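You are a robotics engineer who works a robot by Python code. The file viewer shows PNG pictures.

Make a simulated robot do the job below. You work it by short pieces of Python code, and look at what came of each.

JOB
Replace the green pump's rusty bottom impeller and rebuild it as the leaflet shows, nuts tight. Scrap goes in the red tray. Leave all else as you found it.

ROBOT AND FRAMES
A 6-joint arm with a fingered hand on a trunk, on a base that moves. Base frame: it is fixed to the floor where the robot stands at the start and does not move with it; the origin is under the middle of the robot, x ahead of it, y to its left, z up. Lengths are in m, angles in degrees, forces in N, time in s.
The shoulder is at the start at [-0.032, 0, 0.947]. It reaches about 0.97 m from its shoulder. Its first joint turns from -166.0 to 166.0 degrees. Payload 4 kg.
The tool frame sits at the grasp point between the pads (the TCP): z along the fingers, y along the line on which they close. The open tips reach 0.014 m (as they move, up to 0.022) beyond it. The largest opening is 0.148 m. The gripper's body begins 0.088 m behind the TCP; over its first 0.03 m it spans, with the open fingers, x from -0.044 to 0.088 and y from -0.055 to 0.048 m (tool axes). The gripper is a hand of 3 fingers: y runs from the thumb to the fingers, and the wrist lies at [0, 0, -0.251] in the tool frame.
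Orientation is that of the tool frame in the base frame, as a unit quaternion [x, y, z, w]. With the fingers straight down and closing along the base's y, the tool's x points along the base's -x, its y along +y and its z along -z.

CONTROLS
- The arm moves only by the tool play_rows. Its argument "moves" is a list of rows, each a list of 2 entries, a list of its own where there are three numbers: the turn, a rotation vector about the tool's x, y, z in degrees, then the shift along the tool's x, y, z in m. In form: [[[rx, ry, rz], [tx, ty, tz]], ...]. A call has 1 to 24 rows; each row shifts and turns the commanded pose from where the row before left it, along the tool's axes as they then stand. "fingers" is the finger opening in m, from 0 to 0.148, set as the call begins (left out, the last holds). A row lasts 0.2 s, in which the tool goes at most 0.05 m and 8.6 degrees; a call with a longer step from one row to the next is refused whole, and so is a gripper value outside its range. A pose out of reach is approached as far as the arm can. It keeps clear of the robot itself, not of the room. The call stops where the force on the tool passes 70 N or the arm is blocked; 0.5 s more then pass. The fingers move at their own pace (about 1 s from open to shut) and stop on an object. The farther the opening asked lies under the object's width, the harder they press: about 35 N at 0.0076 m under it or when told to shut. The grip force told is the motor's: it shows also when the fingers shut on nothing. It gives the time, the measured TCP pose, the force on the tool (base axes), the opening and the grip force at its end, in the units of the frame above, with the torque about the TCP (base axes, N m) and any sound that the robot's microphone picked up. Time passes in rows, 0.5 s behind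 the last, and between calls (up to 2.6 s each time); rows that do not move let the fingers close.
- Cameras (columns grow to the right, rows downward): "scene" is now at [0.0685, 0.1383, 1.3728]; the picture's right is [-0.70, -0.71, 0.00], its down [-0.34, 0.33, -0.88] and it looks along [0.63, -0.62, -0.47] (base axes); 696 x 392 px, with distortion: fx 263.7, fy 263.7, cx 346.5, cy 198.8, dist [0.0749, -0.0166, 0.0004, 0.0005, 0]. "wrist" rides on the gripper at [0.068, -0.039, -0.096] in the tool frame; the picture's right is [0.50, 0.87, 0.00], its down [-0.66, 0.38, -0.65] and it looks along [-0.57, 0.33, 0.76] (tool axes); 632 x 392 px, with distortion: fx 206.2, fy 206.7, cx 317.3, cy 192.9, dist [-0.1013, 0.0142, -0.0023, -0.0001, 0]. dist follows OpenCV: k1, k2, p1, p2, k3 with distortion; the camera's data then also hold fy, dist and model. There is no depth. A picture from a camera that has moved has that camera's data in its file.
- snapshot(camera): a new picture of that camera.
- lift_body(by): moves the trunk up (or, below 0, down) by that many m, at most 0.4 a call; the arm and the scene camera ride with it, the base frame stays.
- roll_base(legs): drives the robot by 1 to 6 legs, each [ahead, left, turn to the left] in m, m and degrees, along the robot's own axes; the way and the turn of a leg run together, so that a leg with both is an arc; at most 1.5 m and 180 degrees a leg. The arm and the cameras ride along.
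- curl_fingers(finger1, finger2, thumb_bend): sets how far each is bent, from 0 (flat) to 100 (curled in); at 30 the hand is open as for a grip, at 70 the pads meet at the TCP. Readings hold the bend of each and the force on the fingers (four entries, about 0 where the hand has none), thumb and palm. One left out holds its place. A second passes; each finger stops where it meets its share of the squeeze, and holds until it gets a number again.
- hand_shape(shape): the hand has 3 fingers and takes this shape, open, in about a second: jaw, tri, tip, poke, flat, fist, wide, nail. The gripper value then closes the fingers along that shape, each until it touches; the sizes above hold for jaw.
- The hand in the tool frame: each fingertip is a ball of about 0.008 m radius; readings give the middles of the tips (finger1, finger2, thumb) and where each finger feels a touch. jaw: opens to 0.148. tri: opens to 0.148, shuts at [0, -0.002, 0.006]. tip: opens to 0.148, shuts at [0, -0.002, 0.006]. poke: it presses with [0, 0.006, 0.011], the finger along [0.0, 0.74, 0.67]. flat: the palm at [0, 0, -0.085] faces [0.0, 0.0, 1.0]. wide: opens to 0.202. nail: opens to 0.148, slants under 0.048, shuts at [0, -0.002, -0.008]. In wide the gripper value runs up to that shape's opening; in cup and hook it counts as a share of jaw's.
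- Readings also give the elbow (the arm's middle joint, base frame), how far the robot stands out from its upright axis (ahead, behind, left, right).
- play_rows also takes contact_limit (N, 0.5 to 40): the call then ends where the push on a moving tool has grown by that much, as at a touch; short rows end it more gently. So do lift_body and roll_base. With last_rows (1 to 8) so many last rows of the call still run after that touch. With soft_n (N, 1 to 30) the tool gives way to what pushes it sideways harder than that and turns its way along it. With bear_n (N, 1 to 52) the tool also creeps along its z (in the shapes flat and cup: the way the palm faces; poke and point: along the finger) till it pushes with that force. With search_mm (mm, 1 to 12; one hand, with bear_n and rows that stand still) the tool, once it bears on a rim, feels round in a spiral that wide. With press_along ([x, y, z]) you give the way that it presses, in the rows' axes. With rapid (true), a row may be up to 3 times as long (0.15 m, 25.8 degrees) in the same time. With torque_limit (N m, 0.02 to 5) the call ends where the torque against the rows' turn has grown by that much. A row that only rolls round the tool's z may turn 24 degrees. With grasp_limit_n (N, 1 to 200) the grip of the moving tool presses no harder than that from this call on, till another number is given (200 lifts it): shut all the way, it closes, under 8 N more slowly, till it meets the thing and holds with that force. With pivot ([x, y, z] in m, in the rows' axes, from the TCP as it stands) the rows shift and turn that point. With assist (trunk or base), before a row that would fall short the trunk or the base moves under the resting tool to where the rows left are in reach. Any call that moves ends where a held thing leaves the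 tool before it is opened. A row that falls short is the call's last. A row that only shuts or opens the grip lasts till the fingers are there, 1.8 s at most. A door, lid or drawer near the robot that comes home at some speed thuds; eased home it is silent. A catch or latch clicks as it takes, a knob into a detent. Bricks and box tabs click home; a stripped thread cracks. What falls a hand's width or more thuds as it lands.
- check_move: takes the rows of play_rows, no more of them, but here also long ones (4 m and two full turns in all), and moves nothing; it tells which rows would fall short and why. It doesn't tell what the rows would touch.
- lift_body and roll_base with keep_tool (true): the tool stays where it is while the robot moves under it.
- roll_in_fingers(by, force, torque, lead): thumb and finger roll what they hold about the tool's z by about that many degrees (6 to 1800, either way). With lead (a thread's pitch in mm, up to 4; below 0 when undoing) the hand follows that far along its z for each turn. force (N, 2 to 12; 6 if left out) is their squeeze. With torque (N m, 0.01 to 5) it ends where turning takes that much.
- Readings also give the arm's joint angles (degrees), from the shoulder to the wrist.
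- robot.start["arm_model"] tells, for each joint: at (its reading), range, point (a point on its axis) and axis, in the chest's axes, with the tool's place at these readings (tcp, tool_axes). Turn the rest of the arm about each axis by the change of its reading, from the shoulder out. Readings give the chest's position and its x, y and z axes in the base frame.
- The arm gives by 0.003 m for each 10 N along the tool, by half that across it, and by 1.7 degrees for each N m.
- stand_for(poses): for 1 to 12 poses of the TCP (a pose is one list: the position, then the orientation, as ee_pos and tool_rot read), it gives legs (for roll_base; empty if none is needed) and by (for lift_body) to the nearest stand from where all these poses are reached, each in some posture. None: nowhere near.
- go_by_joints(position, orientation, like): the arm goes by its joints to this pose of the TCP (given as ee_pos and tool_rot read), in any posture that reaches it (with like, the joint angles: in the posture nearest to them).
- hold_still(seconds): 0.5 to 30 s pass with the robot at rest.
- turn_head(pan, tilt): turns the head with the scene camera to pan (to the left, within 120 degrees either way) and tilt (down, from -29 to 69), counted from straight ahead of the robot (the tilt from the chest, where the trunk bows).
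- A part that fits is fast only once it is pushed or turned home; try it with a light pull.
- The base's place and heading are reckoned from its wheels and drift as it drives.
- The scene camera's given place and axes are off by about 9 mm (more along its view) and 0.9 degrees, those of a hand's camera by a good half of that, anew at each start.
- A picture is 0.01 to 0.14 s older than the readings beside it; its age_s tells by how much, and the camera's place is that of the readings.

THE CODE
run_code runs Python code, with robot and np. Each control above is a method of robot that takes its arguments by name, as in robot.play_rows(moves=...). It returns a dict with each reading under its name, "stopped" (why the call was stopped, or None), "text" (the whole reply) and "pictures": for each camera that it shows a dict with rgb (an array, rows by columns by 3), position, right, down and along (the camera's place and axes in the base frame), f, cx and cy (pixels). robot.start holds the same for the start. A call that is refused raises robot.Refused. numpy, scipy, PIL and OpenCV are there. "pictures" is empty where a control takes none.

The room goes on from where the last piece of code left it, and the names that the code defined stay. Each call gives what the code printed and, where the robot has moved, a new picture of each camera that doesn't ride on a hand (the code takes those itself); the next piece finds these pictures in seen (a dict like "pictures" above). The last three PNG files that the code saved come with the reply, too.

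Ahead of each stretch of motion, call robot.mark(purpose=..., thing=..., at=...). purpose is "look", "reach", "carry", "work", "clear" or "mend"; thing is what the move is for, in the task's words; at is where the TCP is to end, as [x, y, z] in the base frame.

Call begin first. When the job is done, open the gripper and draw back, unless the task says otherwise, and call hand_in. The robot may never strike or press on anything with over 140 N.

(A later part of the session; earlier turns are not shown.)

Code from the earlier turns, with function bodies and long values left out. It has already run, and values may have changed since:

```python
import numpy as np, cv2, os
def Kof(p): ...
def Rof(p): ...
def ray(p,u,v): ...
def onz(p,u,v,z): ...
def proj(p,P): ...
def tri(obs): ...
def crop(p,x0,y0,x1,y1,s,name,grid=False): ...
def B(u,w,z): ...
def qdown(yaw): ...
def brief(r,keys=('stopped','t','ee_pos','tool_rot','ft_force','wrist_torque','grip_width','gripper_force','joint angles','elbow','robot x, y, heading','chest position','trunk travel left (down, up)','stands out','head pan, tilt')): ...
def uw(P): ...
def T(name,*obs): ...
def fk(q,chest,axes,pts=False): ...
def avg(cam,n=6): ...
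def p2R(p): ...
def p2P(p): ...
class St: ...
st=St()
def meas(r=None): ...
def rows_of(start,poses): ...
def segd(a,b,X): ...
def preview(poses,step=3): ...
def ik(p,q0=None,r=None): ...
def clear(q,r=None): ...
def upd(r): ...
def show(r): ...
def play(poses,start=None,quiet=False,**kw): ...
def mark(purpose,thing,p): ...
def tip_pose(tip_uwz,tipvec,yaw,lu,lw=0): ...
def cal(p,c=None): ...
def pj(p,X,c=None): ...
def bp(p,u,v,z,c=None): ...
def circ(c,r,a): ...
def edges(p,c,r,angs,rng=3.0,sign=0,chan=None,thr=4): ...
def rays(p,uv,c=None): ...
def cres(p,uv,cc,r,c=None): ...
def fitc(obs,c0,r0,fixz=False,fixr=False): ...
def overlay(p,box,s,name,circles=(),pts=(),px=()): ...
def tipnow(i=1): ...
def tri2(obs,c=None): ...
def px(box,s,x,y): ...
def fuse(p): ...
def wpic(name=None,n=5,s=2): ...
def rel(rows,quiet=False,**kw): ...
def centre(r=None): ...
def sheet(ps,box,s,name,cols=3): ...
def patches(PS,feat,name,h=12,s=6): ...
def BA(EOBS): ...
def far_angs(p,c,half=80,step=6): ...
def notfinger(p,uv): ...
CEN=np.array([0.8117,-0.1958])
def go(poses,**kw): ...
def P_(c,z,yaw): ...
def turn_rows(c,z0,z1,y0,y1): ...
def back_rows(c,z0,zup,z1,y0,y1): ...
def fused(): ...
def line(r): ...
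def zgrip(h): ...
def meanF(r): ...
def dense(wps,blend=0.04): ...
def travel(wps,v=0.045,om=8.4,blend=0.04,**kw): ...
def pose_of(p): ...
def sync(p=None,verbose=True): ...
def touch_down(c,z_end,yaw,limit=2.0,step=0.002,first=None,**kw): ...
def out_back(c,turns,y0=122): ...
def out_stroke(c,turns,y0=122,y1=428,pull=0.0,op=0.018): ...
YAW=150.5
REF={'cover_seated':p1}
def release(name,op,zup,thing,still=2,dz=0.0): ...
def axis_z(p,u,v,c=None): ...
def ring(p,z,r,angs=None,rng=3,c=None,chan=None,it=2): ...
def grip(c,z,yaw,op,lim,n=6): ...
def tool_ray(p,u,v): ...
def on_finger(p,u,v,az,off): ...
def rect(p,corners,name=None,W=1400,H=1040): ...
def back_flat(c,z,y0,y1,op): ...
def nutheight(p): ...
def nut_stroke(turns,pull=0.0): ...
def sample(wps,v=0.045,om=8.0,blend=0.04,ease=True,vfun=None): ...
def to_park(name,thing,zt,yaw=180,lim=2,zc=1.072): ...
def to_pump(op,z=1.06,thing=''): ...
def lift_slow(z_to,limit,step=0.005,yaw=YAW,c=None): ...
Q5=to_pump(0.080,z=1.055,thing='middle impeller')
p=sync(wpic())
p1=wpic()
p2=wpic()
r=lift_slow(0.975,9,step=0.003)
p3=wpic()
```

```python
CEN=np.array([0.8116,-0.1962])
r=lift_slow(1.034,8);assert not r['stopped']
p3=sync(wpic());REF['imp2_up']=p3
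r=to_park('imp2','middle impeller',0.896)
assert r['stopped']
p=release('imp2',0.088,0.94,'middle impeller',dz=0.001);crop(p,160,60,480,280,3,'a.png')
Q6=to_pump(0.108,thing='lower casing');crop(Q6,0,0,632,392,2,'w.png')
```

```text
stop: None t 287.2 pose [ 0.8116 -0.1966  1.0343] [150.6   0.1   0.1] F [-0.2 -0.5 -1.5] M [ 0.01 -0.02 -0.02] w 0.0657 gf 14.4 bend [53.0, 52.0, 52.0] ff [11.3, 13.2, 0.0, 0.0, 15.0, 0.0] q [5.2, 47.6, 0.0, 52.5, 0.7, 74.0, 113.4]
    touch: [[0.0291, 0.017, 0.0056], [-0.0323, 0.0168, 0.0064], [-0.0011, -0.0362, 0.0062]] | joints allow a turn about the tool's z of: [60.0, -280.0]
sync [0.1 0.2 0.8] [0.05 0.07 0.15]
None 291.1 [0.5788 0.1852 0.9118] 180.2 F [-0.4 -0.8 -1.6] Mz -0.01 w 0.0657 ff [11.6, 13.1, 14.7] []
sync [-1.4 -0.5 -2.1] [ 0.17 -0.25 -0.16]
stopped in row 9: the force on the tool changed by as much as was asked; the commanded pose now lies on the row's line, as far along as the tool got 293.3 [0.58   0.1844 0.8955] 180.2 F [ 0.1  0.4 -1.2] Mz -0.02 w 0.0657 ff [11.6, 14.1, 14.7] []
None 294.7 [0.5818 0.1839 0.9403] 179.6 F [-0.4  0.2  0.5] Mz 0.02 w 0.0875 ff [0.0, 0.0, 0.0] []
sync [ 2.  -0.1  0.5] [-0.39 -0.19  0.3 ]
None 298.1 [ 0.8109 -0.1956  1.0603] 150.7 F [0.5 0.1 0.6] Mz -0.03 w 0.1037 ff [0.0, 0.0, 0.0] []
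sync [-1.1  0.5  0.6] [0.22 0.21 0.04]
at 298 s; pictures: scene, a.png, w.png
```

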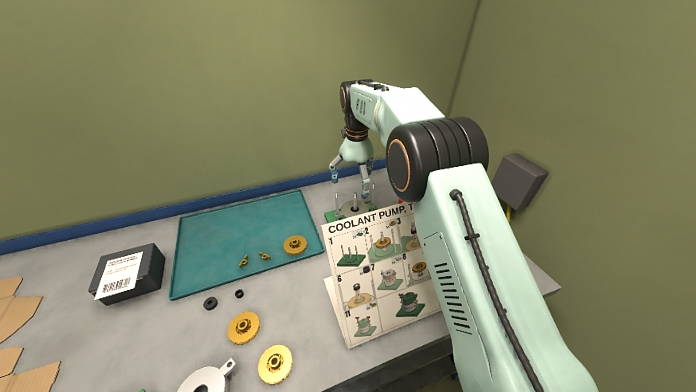

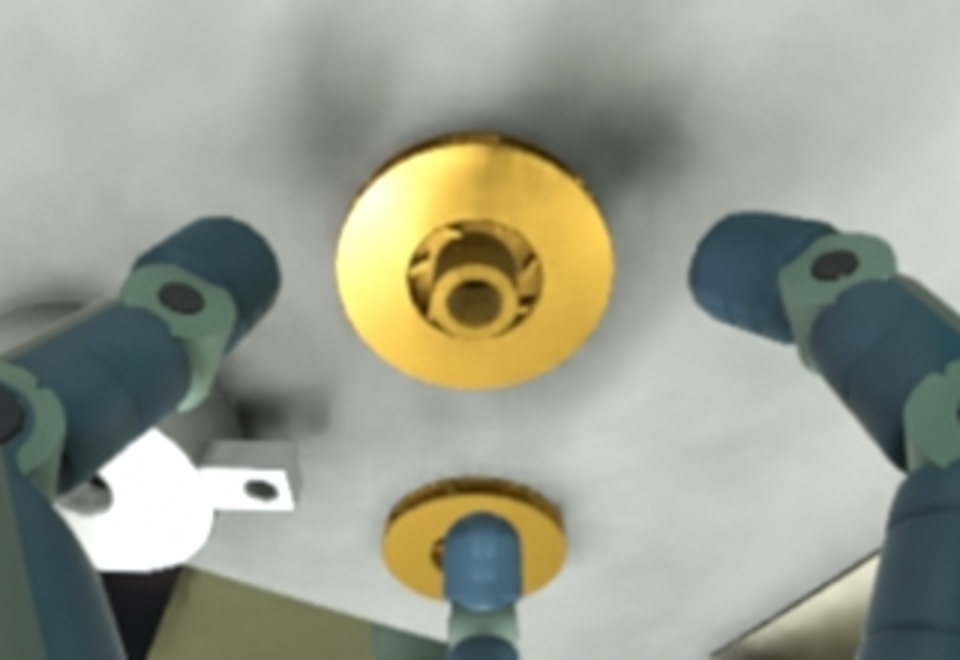

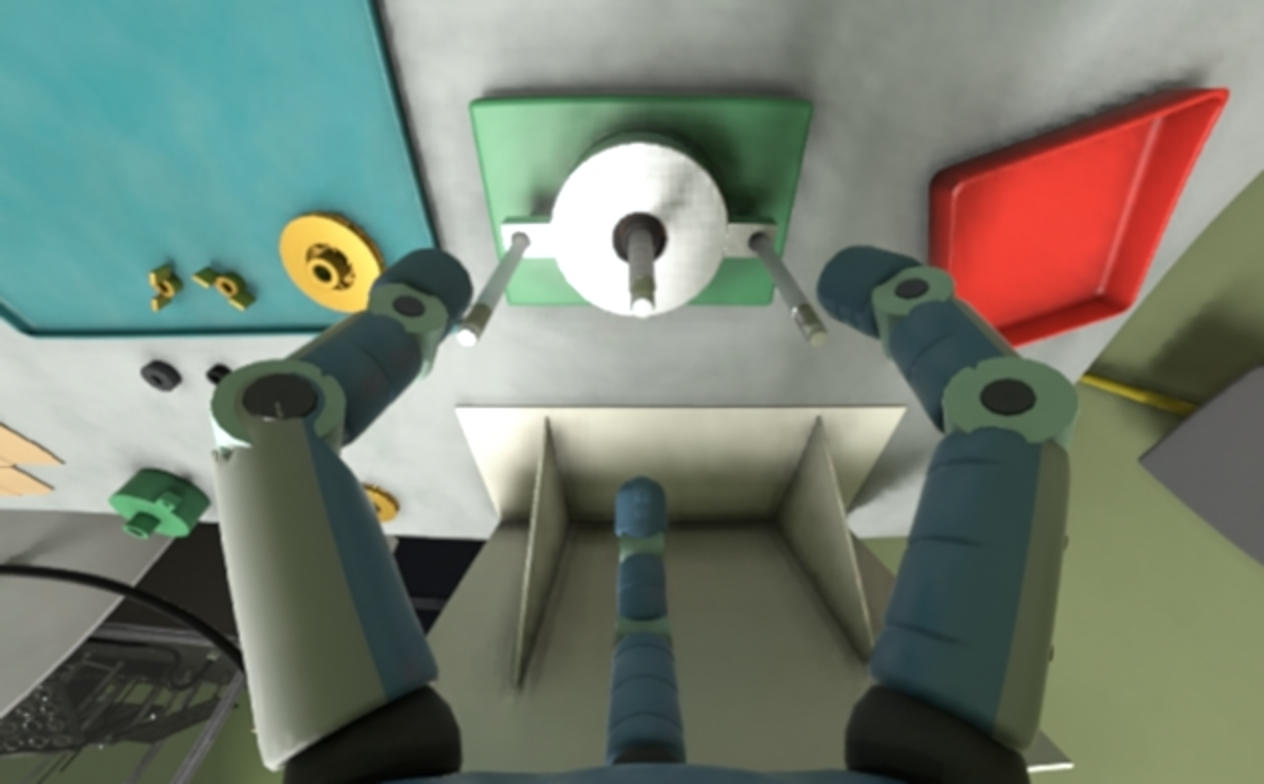

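```python
mark('reach','lower casing',P_(CEN,0.935,YAW))
r=travel([P_(CEN,1.04,YAW),P_(CEN,0.956,YAW)],v=0.025,blend=0.01,quiet=True);line(r)
sync(wpic())
r=touch_down(CEN,0.9355,YAW,limit=3,step=0.005)
p0=sync(wpic('w.png'))
if not r['stopped']:
    r=grip(CEN,0.935,YAW,0.075,30,n=6)
    p1=wpic('w.png');print(pose_of(p1));REF['casing1_seated']=p1
S5=avg('scene');crop(S5,320,150,400,230,12,'a.png')
```

```text
None 299.7 [ 0.8131 -0.1952  0.9546] 150.7 F [ 0.6  0.2 -0.3] Mz 0.0 w 0.1037 ff [0.1, 0.0, 0.0] []
sync [ 1.1  0.8 -1.5] [ 0.18  0.17 -0.01]
stop: None t 301.0 pose [ 0.8115 -0.1954  0.936 ] [150.2   0.1  -0. ] F [-0.1 -0.  -0.6] M [-0.01 -0.03  0.03] w 0.1037 gf 0.0 bend [41.0, 41.0, 43.0] ff [0.0, 0.1, 0.0, 0.1, 0.1, 0.0] q [5.1, 53.1, 0.0, 58.4, 0.6, 62.5, 113.8]
    joints allow a turn about the tool's z of: [50.0, -280.0]
sync [0.  0.9 0.8] [-0.32  0.13  0.02]
stop: None t 302.9 pose [ 0.8113 -0.1959  0.9346] [150.6  -0.3   0.1] F [ 0.1 -0.3 -0.7] M [-0.   -0.02  0.  ] w 0.0839 gf 30.0 bend [48.0, 47.0, 47.0] ff [23.6, 25.0, 0.1, 0.0, 24.4, 0.1] q [5.2, 53.6, 0.0, 57.6, 0.8, 63.3, 113.1]
    mean force: [0.04, -0.54, 0.05] | touch: [[0.039, 0.0215, 0.006], [-0.0411, 0.0216, 0.0054], [0.0002, -0.0455, 0.0056]] | joints allow a turn about the tool's z of: [60.0, -280.0]
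   tips [[0.0425, 0.0238, 0.0069], [-0.0444, 0.0254, 0.0062], [0.0004, -0.0502, 0.0061]] (array([-0.0014, -0.0002]), 0.05003614815366629) [ 0.2333 -0.4887  0.05  ]
[  0.8118  -0.1962   0.9349 150.6824  -0.3286   0.1816]
at 303 s; pictures: scene, w.png, a.png
```

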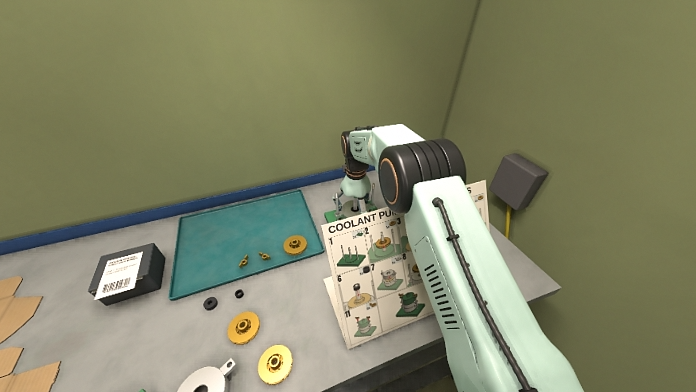

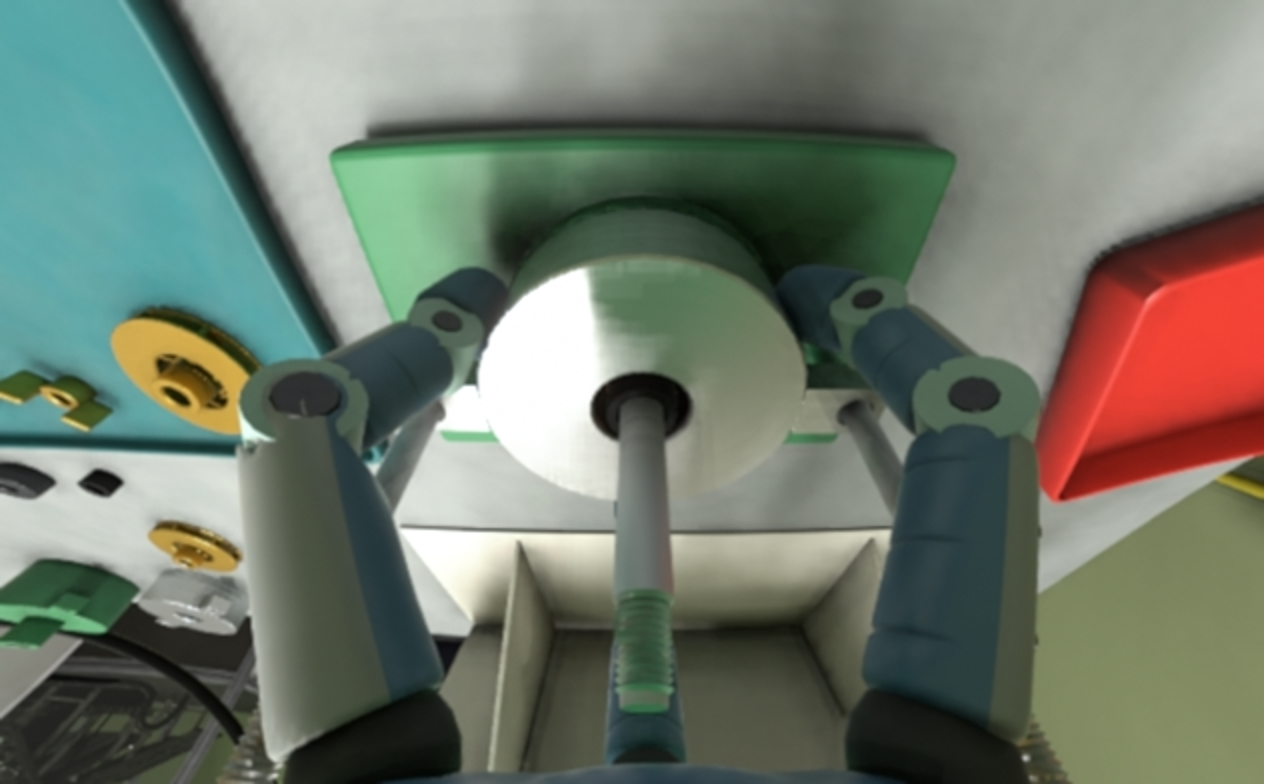

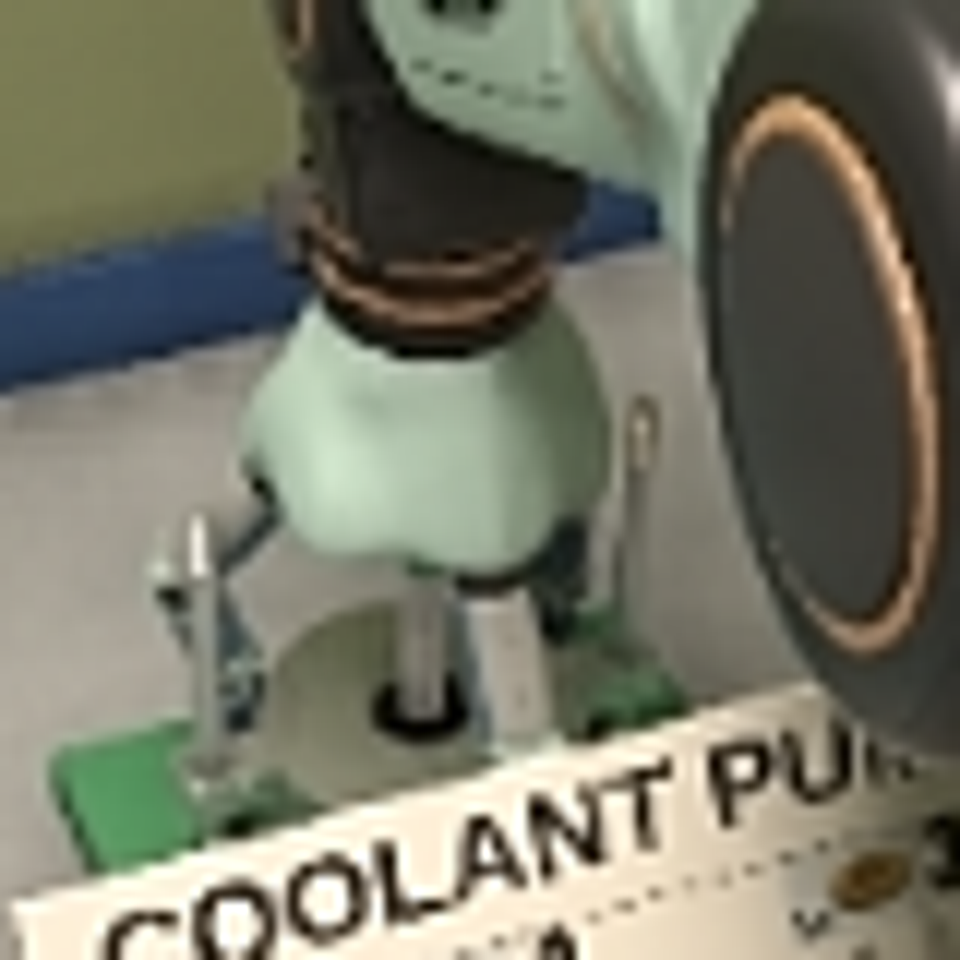

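```python
mark('carry','lower casing',P_(CEN,1.08,YAW))
r=lift_slow(1.026,14);assert not r['stopped']
p2=wpic();print(pose_of(p2));REF['casing1_flush']=p2
r=lift_slow(1.046,8);assert not r['stopped']
p3=sync(wpic());REF['casing1_up']=p3
r=to_park('casing1','lower casing',0.906,lim=4.5,zc=1.082)
assert r['stopped']
p=release('casing1',0.108,0.958,'lower casing');crop(p,0,0,632,392,2,'a.png')
Q7=to_pump(0.04,thing='lower sleeve');crop(Q7,0,0,632,392,2,'w.png');crop(Q7,240,50,410,200,7,'b.png')
```

```text
stop: None t 307.2 pose [ 0.8125 -0.1972  1.0268] [150.7  -0.3   0.1] F [-1.5  0.4 -5.2] M [-0.04  0.01  0.12] w 0.0839 gf 30.0 bend [48.0, 47.0, 47.0] ff [23.0, 25.8, 0.0, 0.0, 27.2, 0.0] q [5.3, 48.2, 0.0, 52.6, 0.7, 73.7, 113.1]
    touch: [[0.0379, 0.0205, 0.0062], [-0.0408, 0.0213, 0.0067], [0.0002, -0.0459, 0.0055]] | joints allow a turn about the tool's z of: [60.0, -280.0]
[  0.8126  -0.1967   1.0274 150.716   -0.3583   0.1564]
stop: None t 308.6 pose [ 0.8124 -0.1983  1.0451] [150.6  -0.3   0.1] F [-0.1  0.9 -5.3] M [-0.   -0.02 -0.01] w 0.0839 gf 29.6 bend [48.0, 47.0, 47.0] ff [23.0, 25.3, 0.0, 0.0, 27.7, 0.0] q [5.3, 47.4, 0.0, 50.9, 0.7, 76.2, 113.2]
    touch: [[0.0376, 0.0211, 0.0063], [-0.04, 0.0209, 0.006], [0.0, -0.0471, 0.0062]] | joints allow a turn about the tool's z of: [60.0, -280.0]
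sync [ 0.8 -0.9  0.2] [ 0.12 -0.38  0.17]
None 312.9 [0.5796 0.334  0.9222] 180.2 F [-0.6 -0.2 -4.6] Mz 0.02 w 0.0838 ff [22.5, 24.4, 27.3] []
sync [-0.6 -0.9 -2.1] [ 0.16 -0.09 -0.31]
stopped in row 9: the force on the tool changed by as much as was asked; the commanded pose now lies on the row's line, as far along as the tool got 315.2 [0.5802 0.3357 0.9049] 179.7 F [ 0.4 -1.  -4.4] Mz 0.04 w 0.0838 ff [22.9, 24.8, 27.4] []
None 316.8 [0.58   0.3356 0.9583] 180.3 F [ 0.5 -0.1 -0.3] Mz 0.01 w 0.1089 ff [0.0, 0.1, 0.0] []
sync [ 0.  -0.4  0.2] [ 0.24 -0.05 -0.15]
None 320.4 [ 0.8101 -0.1972  1.0603] 150.5 F [ 0.6 -0.6 -0.3] Mz 0.0 w 0.0406 ff [0.0, 0.1, 0.0] []
sync [-1.8 -1.2  0.2] [-0.1   0.14 -0.05]
at 320 s; pictures: scene, a.png, w.png, b.png
```

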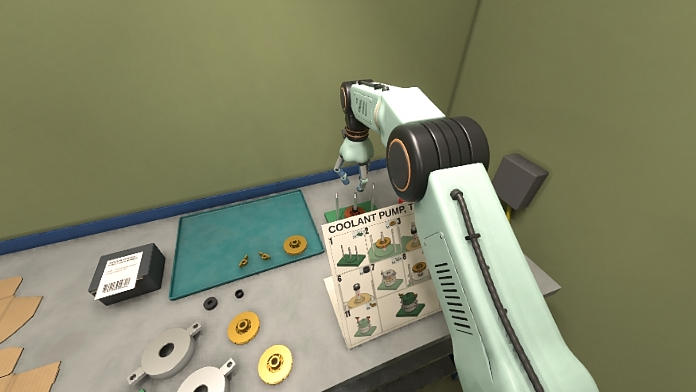

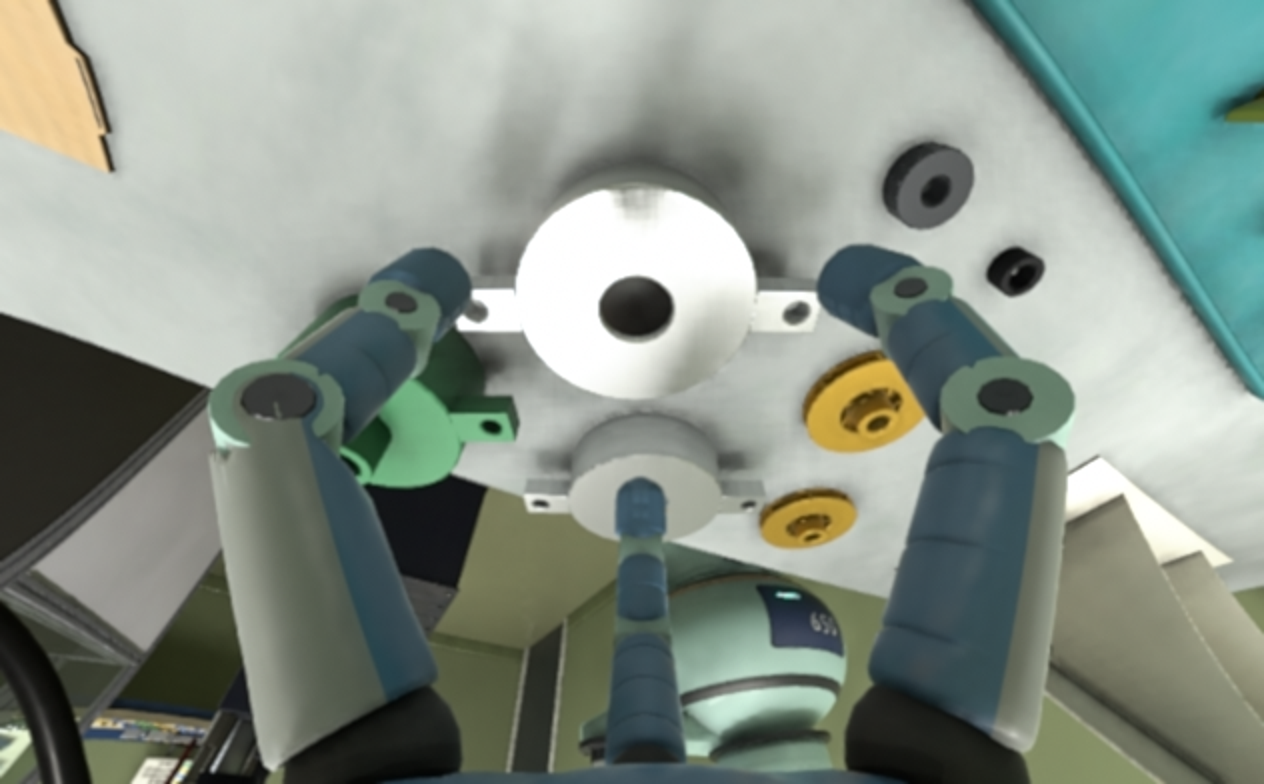

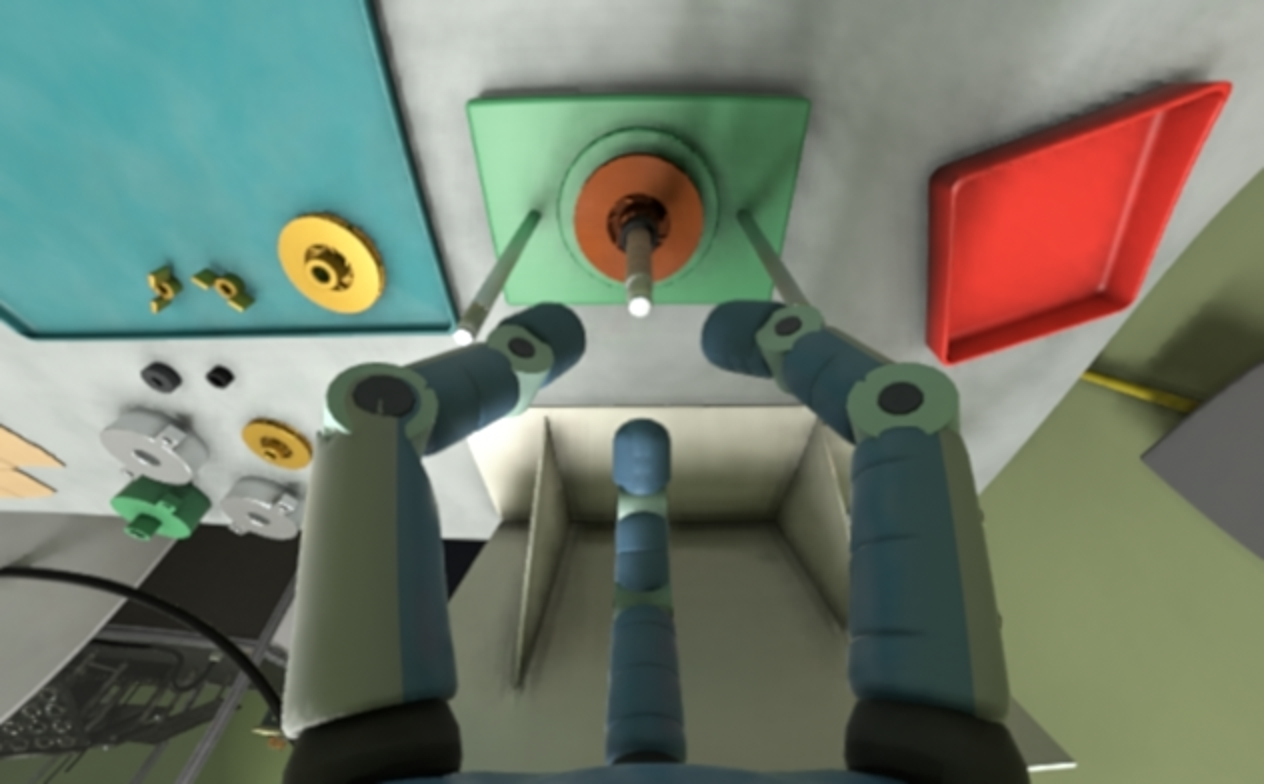

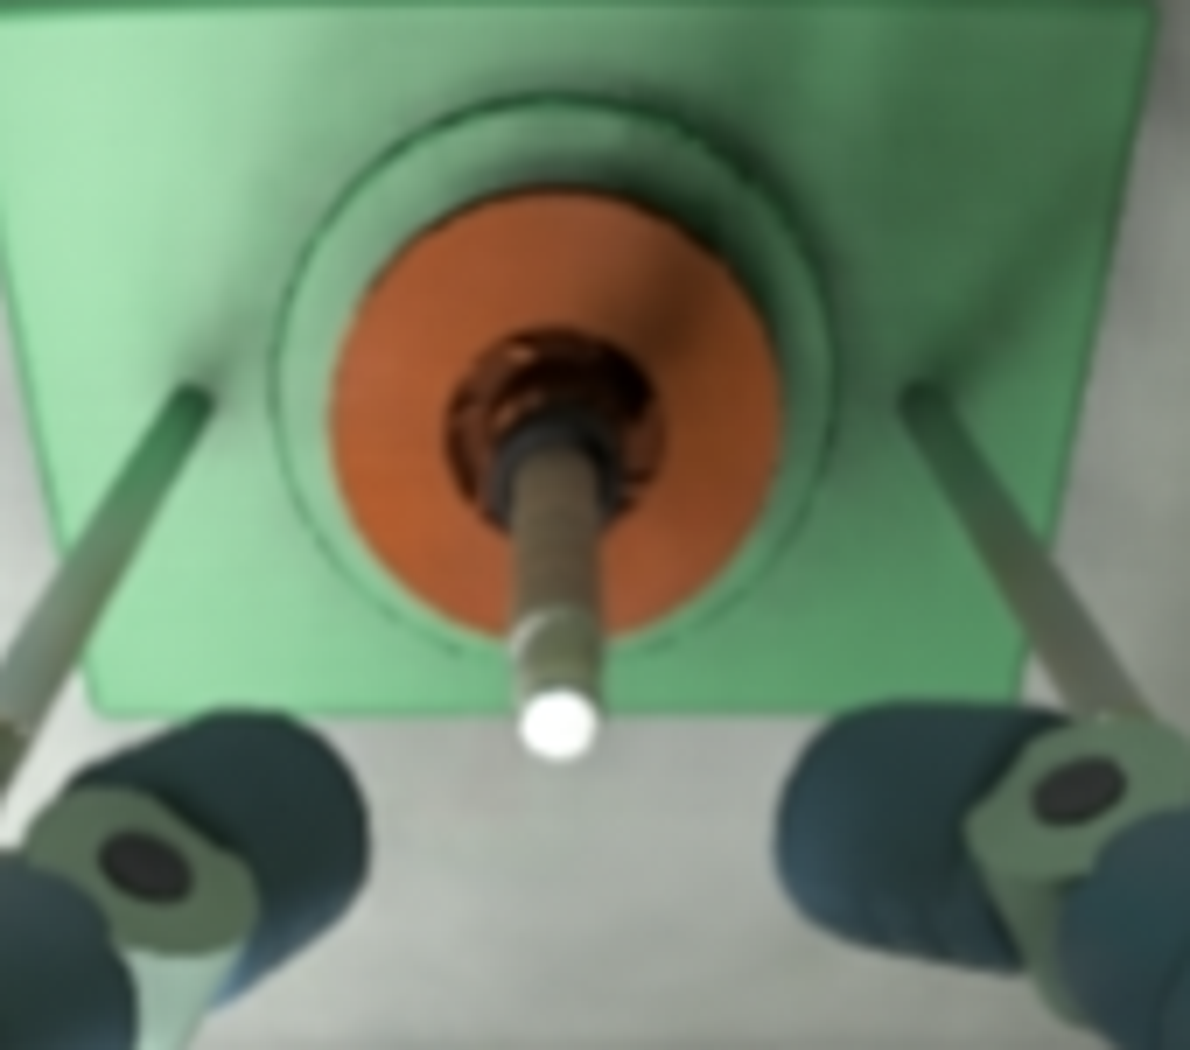

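```python
mark('reach','lower sleeve',P_(CEN,0.9435,YAW))
r=travel([P_(CEN,1.04,YAW),P_(CEN,0.947,YAW)],v=0.025,blend=0.01,quiet=True);line(r)
p0=sync(wpic(n=8))
r=grip(CEN,0.9437,YAW,0.010,10,n=6)
p1=wpic();print(pose_of(p1));REF['sl1_seated']=p1;REF['sl1_before']=p0
mark('carry','lower sleeve',P_(CEN,1.06,YAW))
r=lift_slow(0.965,5,step=0.004)
p2=wpic();print(pose_of(p2))
sheet([p0,p1,p2],(255,130,395,270),3.8,'a.png')
```

```text
None 322.1 [ 0.8117 -0.1934  0.9472] 150.5 F [-0.9  0.1 -1.2] Mz -0.03 w 0.0406 ff [0.1, 0.0, 0.1] []
sync [-0.6  3.  -0.2] [-0.09  0.09 -0.07]
stop: None t 323.4 pose [ 0.8118 -0.1957  0.9436] [150.5   0.1  -0. ] F [-0.7  0.2  0.1] M [-0.01  0.02  0.01] w 0.0191 gf 6.9 bend [67.0, 66.0, 65.0] ff [4.8, 5.1, 0.1, 0.0, 5.7, 0.1] q [5.1, 52.5, 0.0, 58.2, 0.5, 63.3, 113.6]
    mean force: [0.07, -0.14, 0.04] | touch: [[0.0077, 0.0037, 0.0053], [-0.009, 0.0036, 0.0049], [0.0003, -0.0103, 0.0048]] | joints allow a turn about the tool's z of: [60.0, -280.0]
   tips [[0.0125, 0.0068, 0.0053], [-0.0131, 0.0078, 0.0048], [-0.0004, -0.0156, 0.0052]] (array([-0.0006, -0.0006]), 0.01503530328489966) [ 0.116 -0.105  0.04 ]
[  0.8119  -0.1959   0.9445 150.4294   0.1245  -0.0763]
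stop: None t 325.1 pose [ 0.8126 -0.1981  0.9654] [150.9  -0.1  -0.1] F [-1.8  0.2 -0.6] M [-0.04  0.    0.01] w 0.0191 gf 9.7 bend [67.0, 66.0, 65.0] ff [4.8, 5.9, 0.0, 0.0, 6.4, 0.1] q [5.2, 51.7, 0.0, 56.2, 0.6, 66.6, 113.0]
    touch: [[0.0083, 0.0032, 0.0053], [-0.0097, 0.0034, 0.0049], [0.0005, -0.0092, 0.005]] | joints allow a turn about the tool's z of: [60.0, -280.0]
[  0.8126  -0.1973   0.9654 150.8729  -0.2372   0.0115]
at 325 s; pictures: scene, a.png
```

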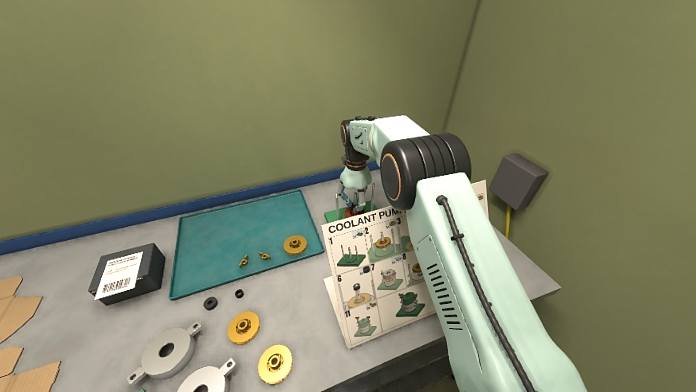

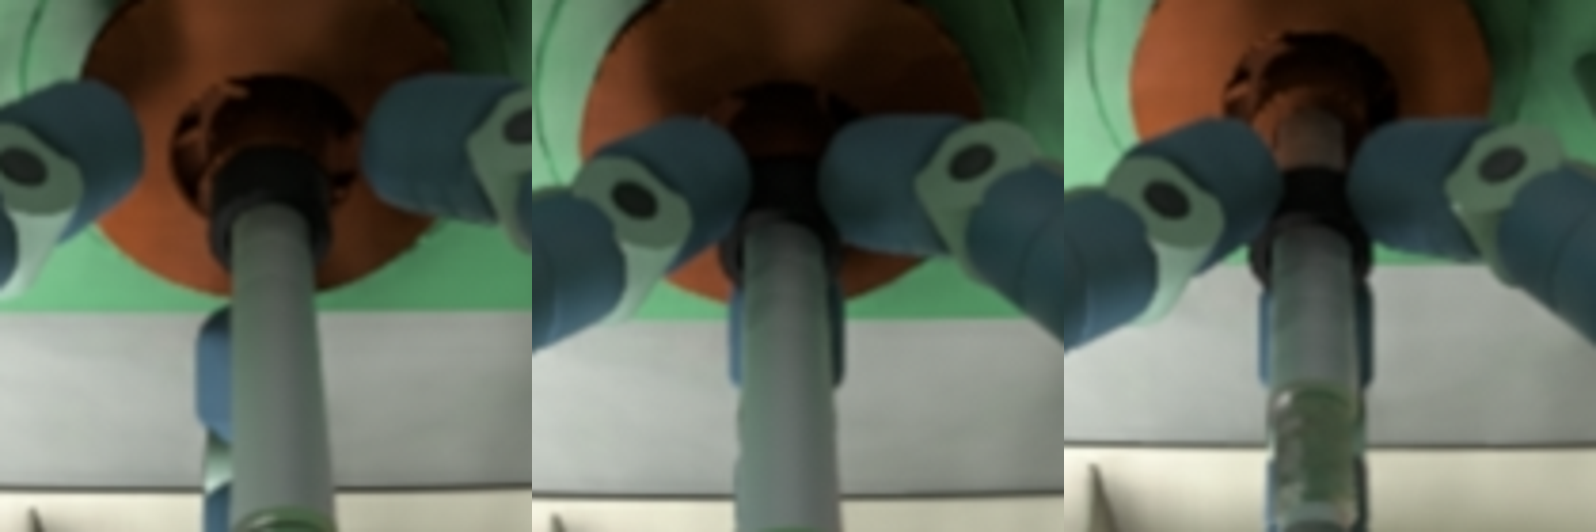

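```python
st.cmd[:2]+=[0.0006,-0.0006]
r=lift_slow(1.032,6);assert not r['stopped']
p3=sync(wpic());REF['sl1_up']=p3
r=to_park('sl1','lower sleeve',0.8955,yaw=180,lim=2)
assert r['stopped']
p=release('sl1',0.038,0.925,'lower sleeve',dz=0.0008,still=3);crop(p,220,80,430,250,5,'a.png')
Q8=to_pump(0.036,z=1.055,thing='rusty impeller');crop(Q8,0,0,632,392,2,'w.png')
```

```text
stop: None t 328.3 pose [ 0.8128 -0.1969  1.032 ] [150.9  -0.1  -0.1] F [ 0.   0.8 -0.3] M [0.04 0.01 0.03] w 0.0181 gf 6.7 bend [67.0, 66.0, 65.0] ff [4.5, 4.9, 0.0, 0.1, 6.8, 0.0] q [5.2, 48.0, 0.0, 52.0, 0.6, 74.3, 113.1]
    touch: [[0.0097, 0.002, 0.0049], [-0.0091, 0.0032, 0.0053], [0.0002, -0.0099, 0.0047]] | joints allow a turn about the tool's z of: [60.0, -280.0]
sync [ 1.5 -0.1  1.3] [ 0.37 -0.14  0.04]
None 331.4 [0.6712 0.1193 0.914 ] 179.6 F [-0.8  0.   0. ] Mz -0.04 w 0.0186 ff [4.4, 4.8, 7.2] []
sync [-1.3 -0.8  0.6] [-0.42  0.05 -0.02]
stopped in row 9: the force on the tool changed by as much as was asked; the commanded pose now lies on the row's line, as far along as the tool got 333.6 [0.6741 0.1213 0.8948] 180.1 F [ 1.  -0.   0.7] Mz -0.03 w 0.018 ff [4.9, 5.5, 8.3] []
None 334.9 [0.6742 0.1223 0.9248] 180.1 F [ 0.1 -0.4  0. ] Mz -0.04 w 0.0372 ff [0.0, 0.0, 0.1] []
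sync [-0.3  0.8 -0.1] [0.07 0.11 0.01]
None 337.6 [ 0.8139 -0.1976  1.0543] 150.5 F [ 0.1 -0.5  0.1] Mz 0.03 w 0.0355 ff [0.1, 0.1, 0.1] []
sync [ 2.2 -1.2 -0.6] [-0.02 -0.06  0.2 ]
at 338 s; pictures: scene, a.png, w.png
```

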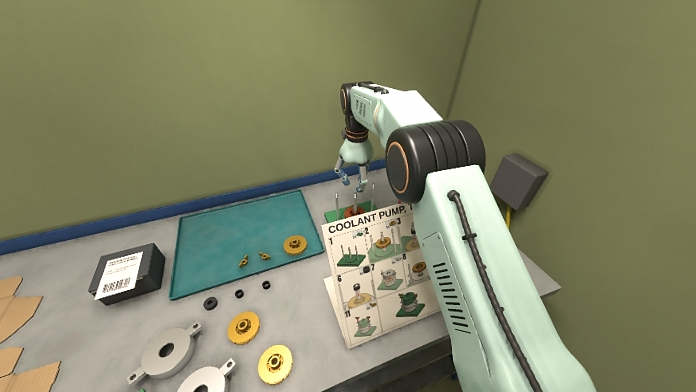

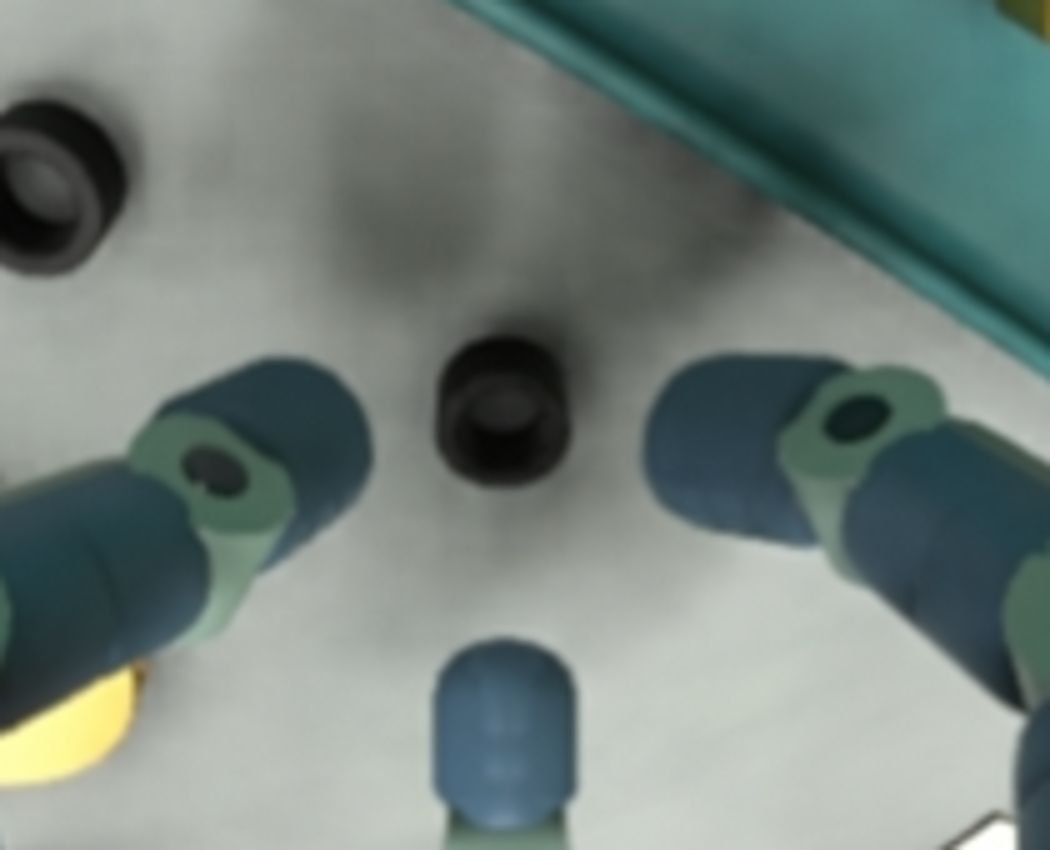

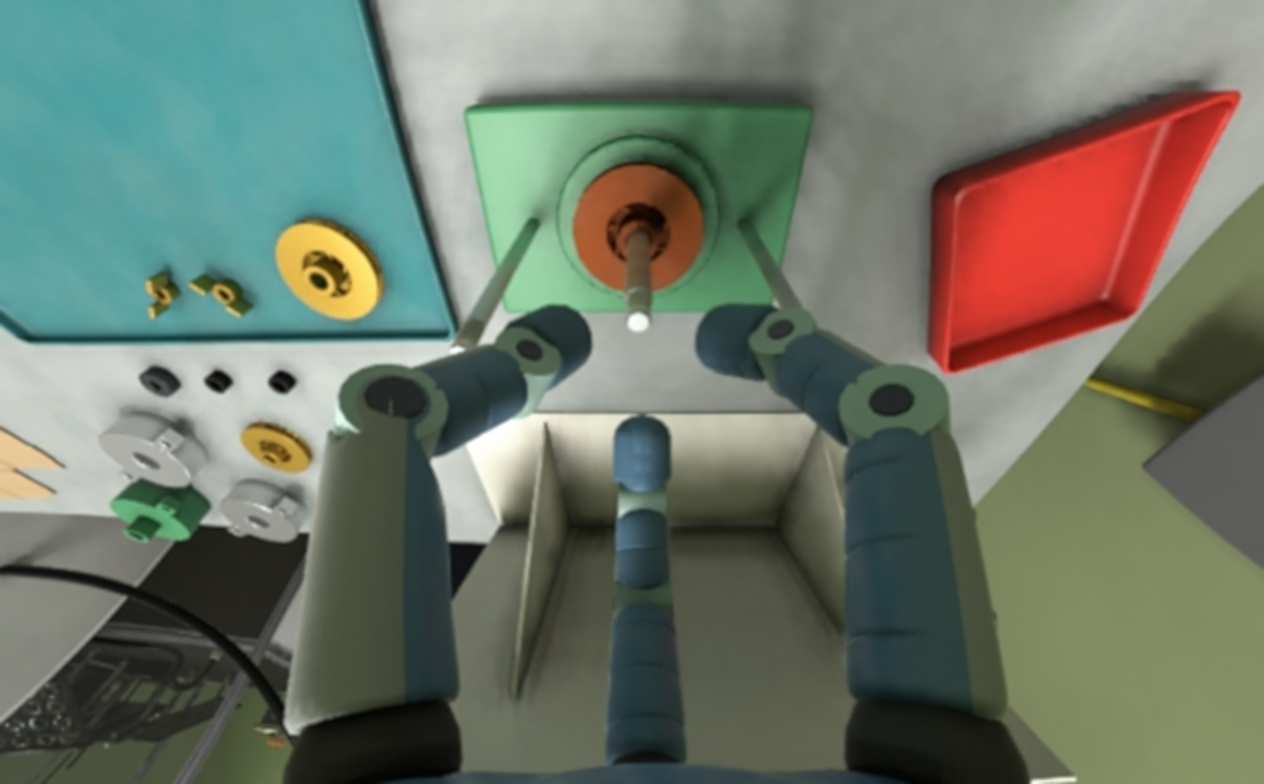

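```python
mark('reach','rusty impeller',P_(CEN,0.934,YAW))
r=travel([P_(CEN,1.035,YAW),P_(CEN,0.946,YAW)],v=0.025,blend=0.01,quiet=True);line(r)
sync(wpic())
r=touch_down(CEN,0.930,YAW,limit=2,first=0.940,step=0.0015)
p0=sync(wpic(n=8));REF['rusty_before']=p0
zt=st.cmd[2]
r=grip(CEN,zt,YAW,0.010,12,n=6)
p1=wpic();print(pose_of(p1));REF['rusty_seated']=p1
sheet([p0,p1],(245,110,405,270),5,'a.png')
```

```text
None 339.3 [ 0.8099 -0.1959  0.9455] 150.5 F [ 0.6  0.3 -0.9] Mz -0.01 w 0.0355 ff [0.1, 0.0, 0.1] []
sync [-1.9  0.3 -0.7] [-0.02 -0.06  0.11]
stop: stopped in row 6: the force on the tool changed by as much as was asked; the commanded pose now lies on the row's line, as far along as the tool got t 340.9 pose [ 0.8108 -0.1968  0.937 ] [150.5  -0.    0. ] F [-0.2 -0.6  0.3] M [ 0.   -0.03 -0.02] w 0.0352 gf 0.1 bend [60.0, 60.0, 61.0] ff [0.0, 0.1, 0.0, 0.0, 0.1, 0.1] q [5.2, 53.2, 0.0, 57.9, 0.7, 63.0, 113.3]
    joints allow a turn about the tool's z of: [50.0, -280.0] | stopped in row 6: the force on the tool changed by as much as was asked; the commanded pose now lies on the row's line, as far along as the tool got
sync [ 0.3 -0.6 -0.1] [-0.01  0.04  0.05]
stop: None t 342.2 pose [ 0.8114 -0.1962  0.9362] [150.4  -0.1  -0.4] F [-0.3  0.6  0.2] M [-0.01  0.01  0.  ] w 0.0188 gf 12.4 bend [66.0, 66.0, 65.0] ff [10.1, 9.3, 0.1, 0.0, 9.7, 0.0] q [4.9, 53.2, 0.0, 58.0, 0.1, 63.0, 113.8]
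    mean force: [0.12, 0.18, 0.56] | touch: [[0.0104, 0.0051, 0.0049], [-0.0087, 0.0059, 0.0053], [0.0011, -0.0097, 0.0048]] | joints allow a turn about the tool's z of: [50.0, -280.0]
   tips [[0.0137, 0.0085, 0.0045], [-0.0141, 0.008, 0.0047], [0.0002, -0.015, 0.005]] (array([-0.0001,  0.0008]), 0.015782504245662535) [0.0465 0.2113 0.56  ]
[  0.8118  -0.1955   0.9374 150.4801  -0.1331  -0.4073]
at 342 s; pictures: scene, a.png
```

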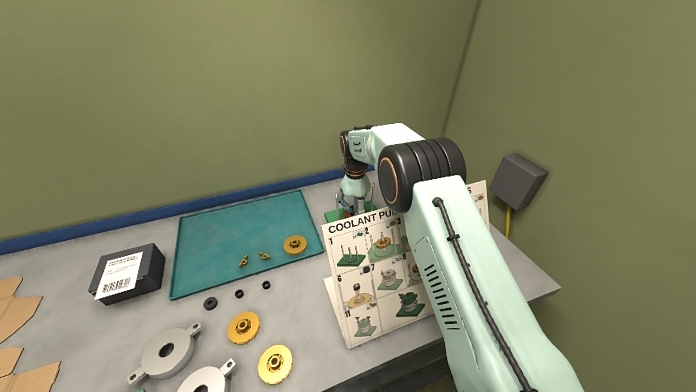

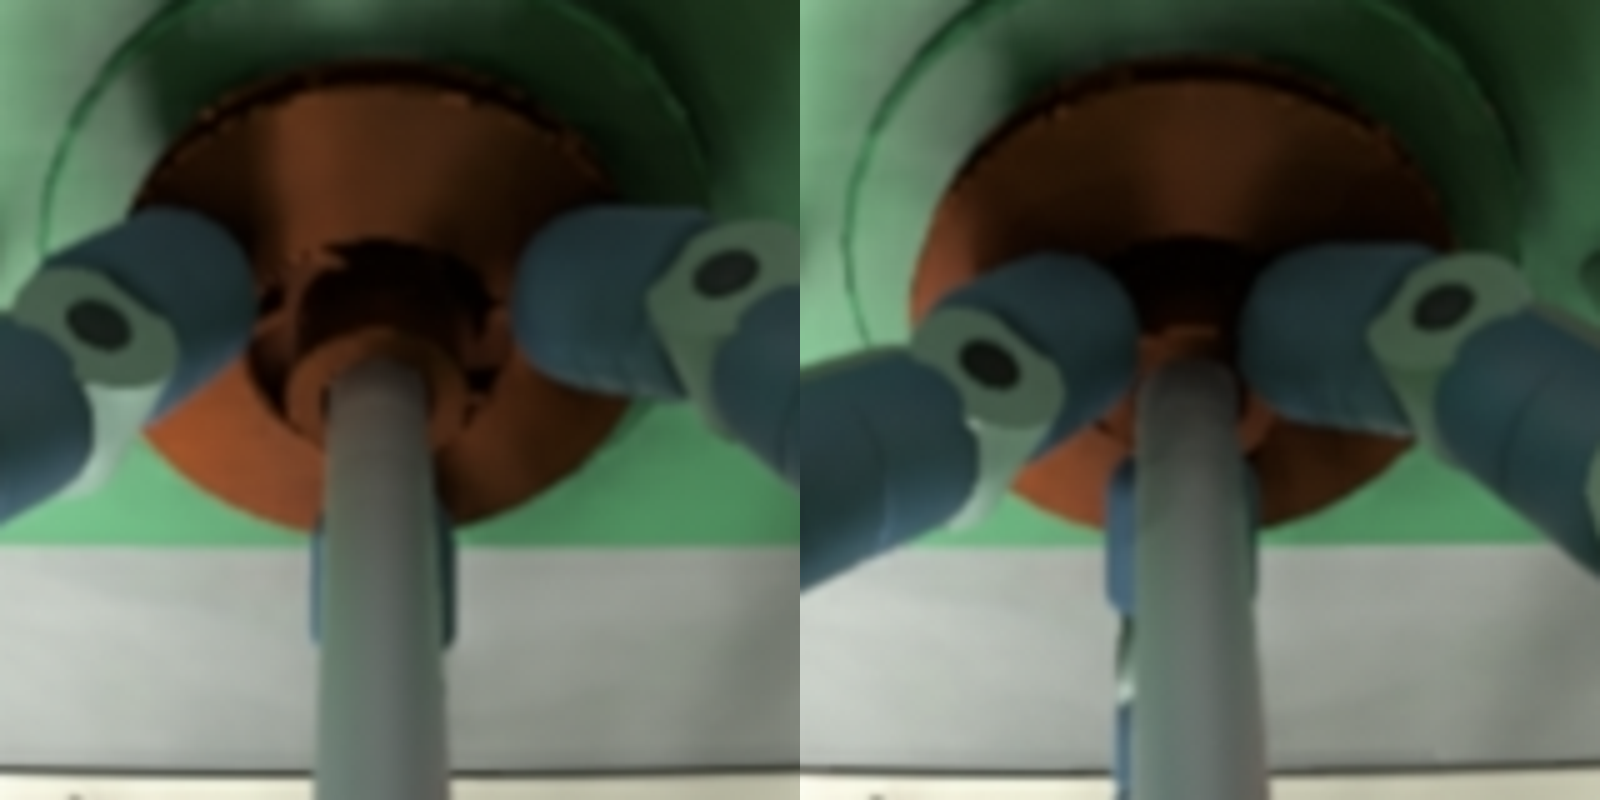

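```python
bb=(245,110)
print('hub top',axis_z(p0,*px(bb,5,378,333),CEN+[0.0105,0]),'dia',np.linalg.norm(bp(p0,*px(bb,5,285,400),0.932)-bp(p0,*px(bb,5,470,400),0.932)))
t=ring(p0,0.920,0.0354,np.r_[-40:41:5,130:165:5,195:230:5],chan=None);print('shroud',t[0],t[1],t[3])
p=REF['sl1_before'];print('sleeve bottom',axis_z(p,*px((255,130),3.8,272,146),CEN+[0.0095,0]))
overlay(p0,(245,110,405,270),7,'a.png',[(t[0],t[1]),([*CEN,0.932],0.011),([*CEN,t[0][2]],0.018)])
```

```text
hub top [ 0.8221 -0.1957  0.9323] dia 0.022559686605763848
shroud [ 0.8116 -0.1959  0.9217] 0.03575287252896414 0.07099946139313418
sleeve bottom [ 0.8211 -0.1958  0.9326]
at 342 s; pictures: a.png
```

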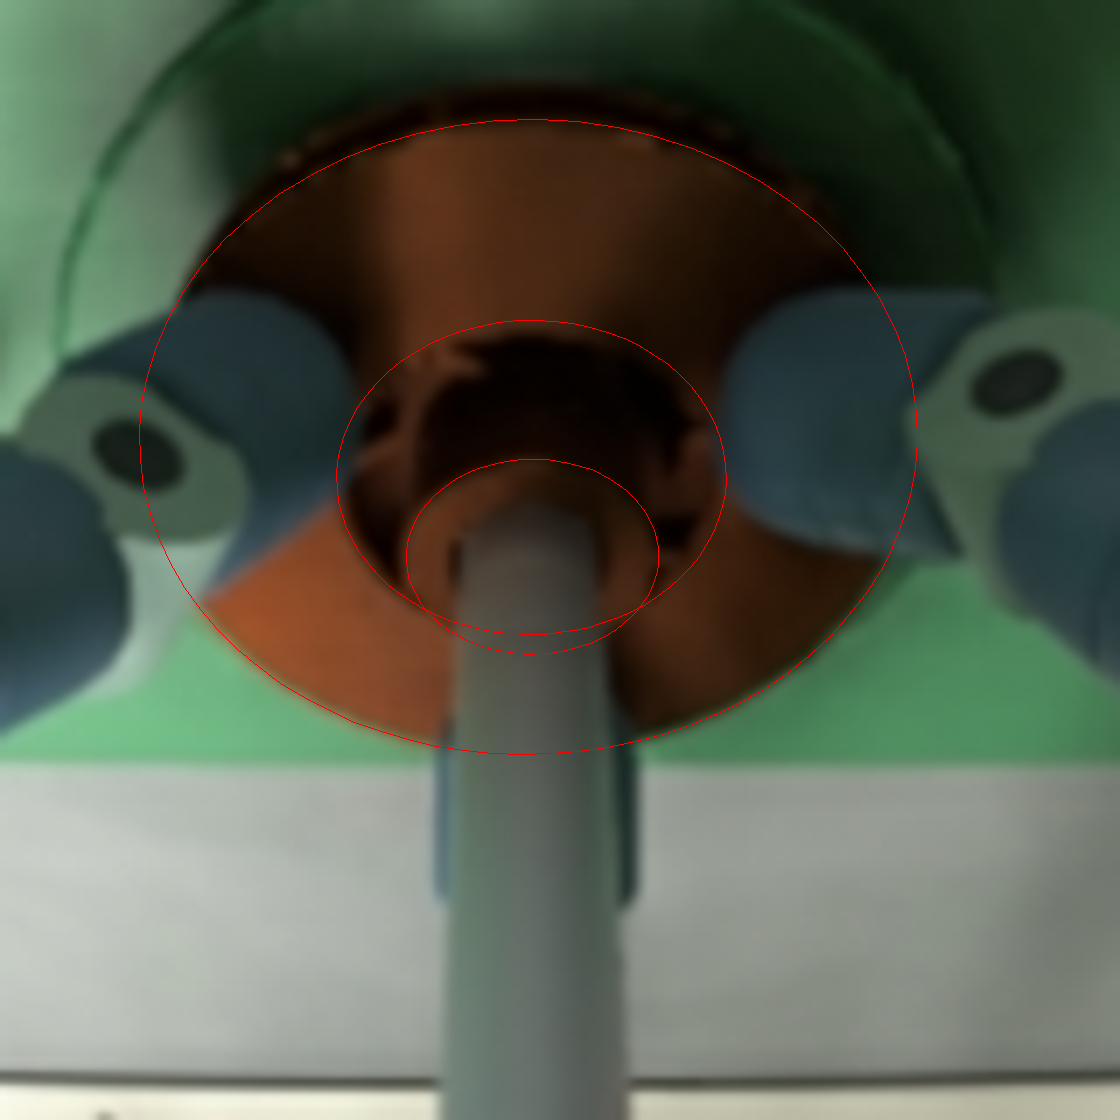

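```python
sync(p1)
mark('mend','rusty impeller',P_(CEN,0.9345,YAW))
r=go([P_(CEN,0.9372,YAW),P_(CEN,0.9355,YAW),P_(CEN,0.9345,YAW)],fingers=0.025)
r=grip(CEN,0.9345,YAW,0.010,12,n=5)
p1=wpic();print(pose_of(p1));REF['rusty_seated']=p1
mark('carry','rusty impeller',P_(CEN,1.07,YAW))
r=lift_slow(0.955,8,step=0.003);print(r['fingertips'])
p2=wpic();print(pose_of(p2))
sheet([p1,p2],(245,110,405,270),5,'a.png')
```

```text
sync [ 0.2  0.7 -0.4] [-0.02 -0.13 -0.41]
stop: None t 343.0 pose [ 0.8101 -0.1965  0.9364] [150.6   0.1   0.2] F [0.1 0.5 4.4] M [ 0.02  0.01 -0.03] w 0.0231 gf 0.0 bend [65.0, 65.0, 64.0] ff [0.6, 0.8, 0.0, 0.0, 3.2, 0.0] q [5.2, 53.1, 0.0, 58.4, 0.8, 62.6, 113.2]
    touch: [[0.0146, 0.0085, 0.0138], [-0.0127, 0.01, 0.0137], [-0.0008, -0.0169, 0.0124]] | joints allow a turn about the tool's z of: [60.0, -280.0]
stop: None t 344.2 pose [ 0.8101 -0.1966  0.936 ] [150.5   0.1   0.2] F [-0.7 -0.2  3.2] M [ 0.01 -0.03  0.02] w 0.0205 gf 11.9 bend [66.0, 67.0, 64.0] ff [11.1, 10.7, 0.0, 0.0, 11.8, 0.1] q [5.2, 53.1, 0.0, 58.4, 0.7, 62.6, 113.3]
    mean force: [-0.49, 0.0, 3.9] | touch: [[0.0105, 0.0048, 0.0069], [-0.0085, 0.0055, 0.0046], [-0.0003, -0.0123, 0.0062]] | joints allow a turn about the tool's z of: [60.0, -280.0]
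   tips [[0.0129, 0.0081, 0.0048], [-0.0128, 0.0076, 0.0051], [-0.0005, -0.016, 0.005]] (array([ 0.0002, -0.0006]), 0.015394460268065019) [-0.4566 -0.1778  3.9   ]
[  0.8105  -0.1965   0.9368 150.472    0.0821   0.1341]
stop: None t 346.1 pose [ 0.8102 -0.1966  0.9532] [150.5   0.1   0.1] F [-0.8 -0.5 -2.1] M [-0.03 -0.02  0.  ] w 0.02 gf 11.9 bend [67.0, 66.0, 64.0] ff [9.5, 9.8, 0.1, 0.0, 10.4, 0.0] q [5.3, 51.8, 0.0, 57.8, 0.7, 64.5, 113.3]
    touch: [[0.0076, 0.0052, 0.0045], [-0.0105, 0.0039, 0.0047], [0.0005, -0.011, 0.0047]] | joints allow a turn about the tool's z of: [60.0, -280.0]
[[0.0129, 0.0081, 0.0048], [-0.014, 0.0081, 0.0058], [-0.0002, -0.0176, 0.0058]]
[  0.8112  -0.1968   0.9546 150.469    0.0409   0.1192]
at 346 s; pictures: scene, a.png
```

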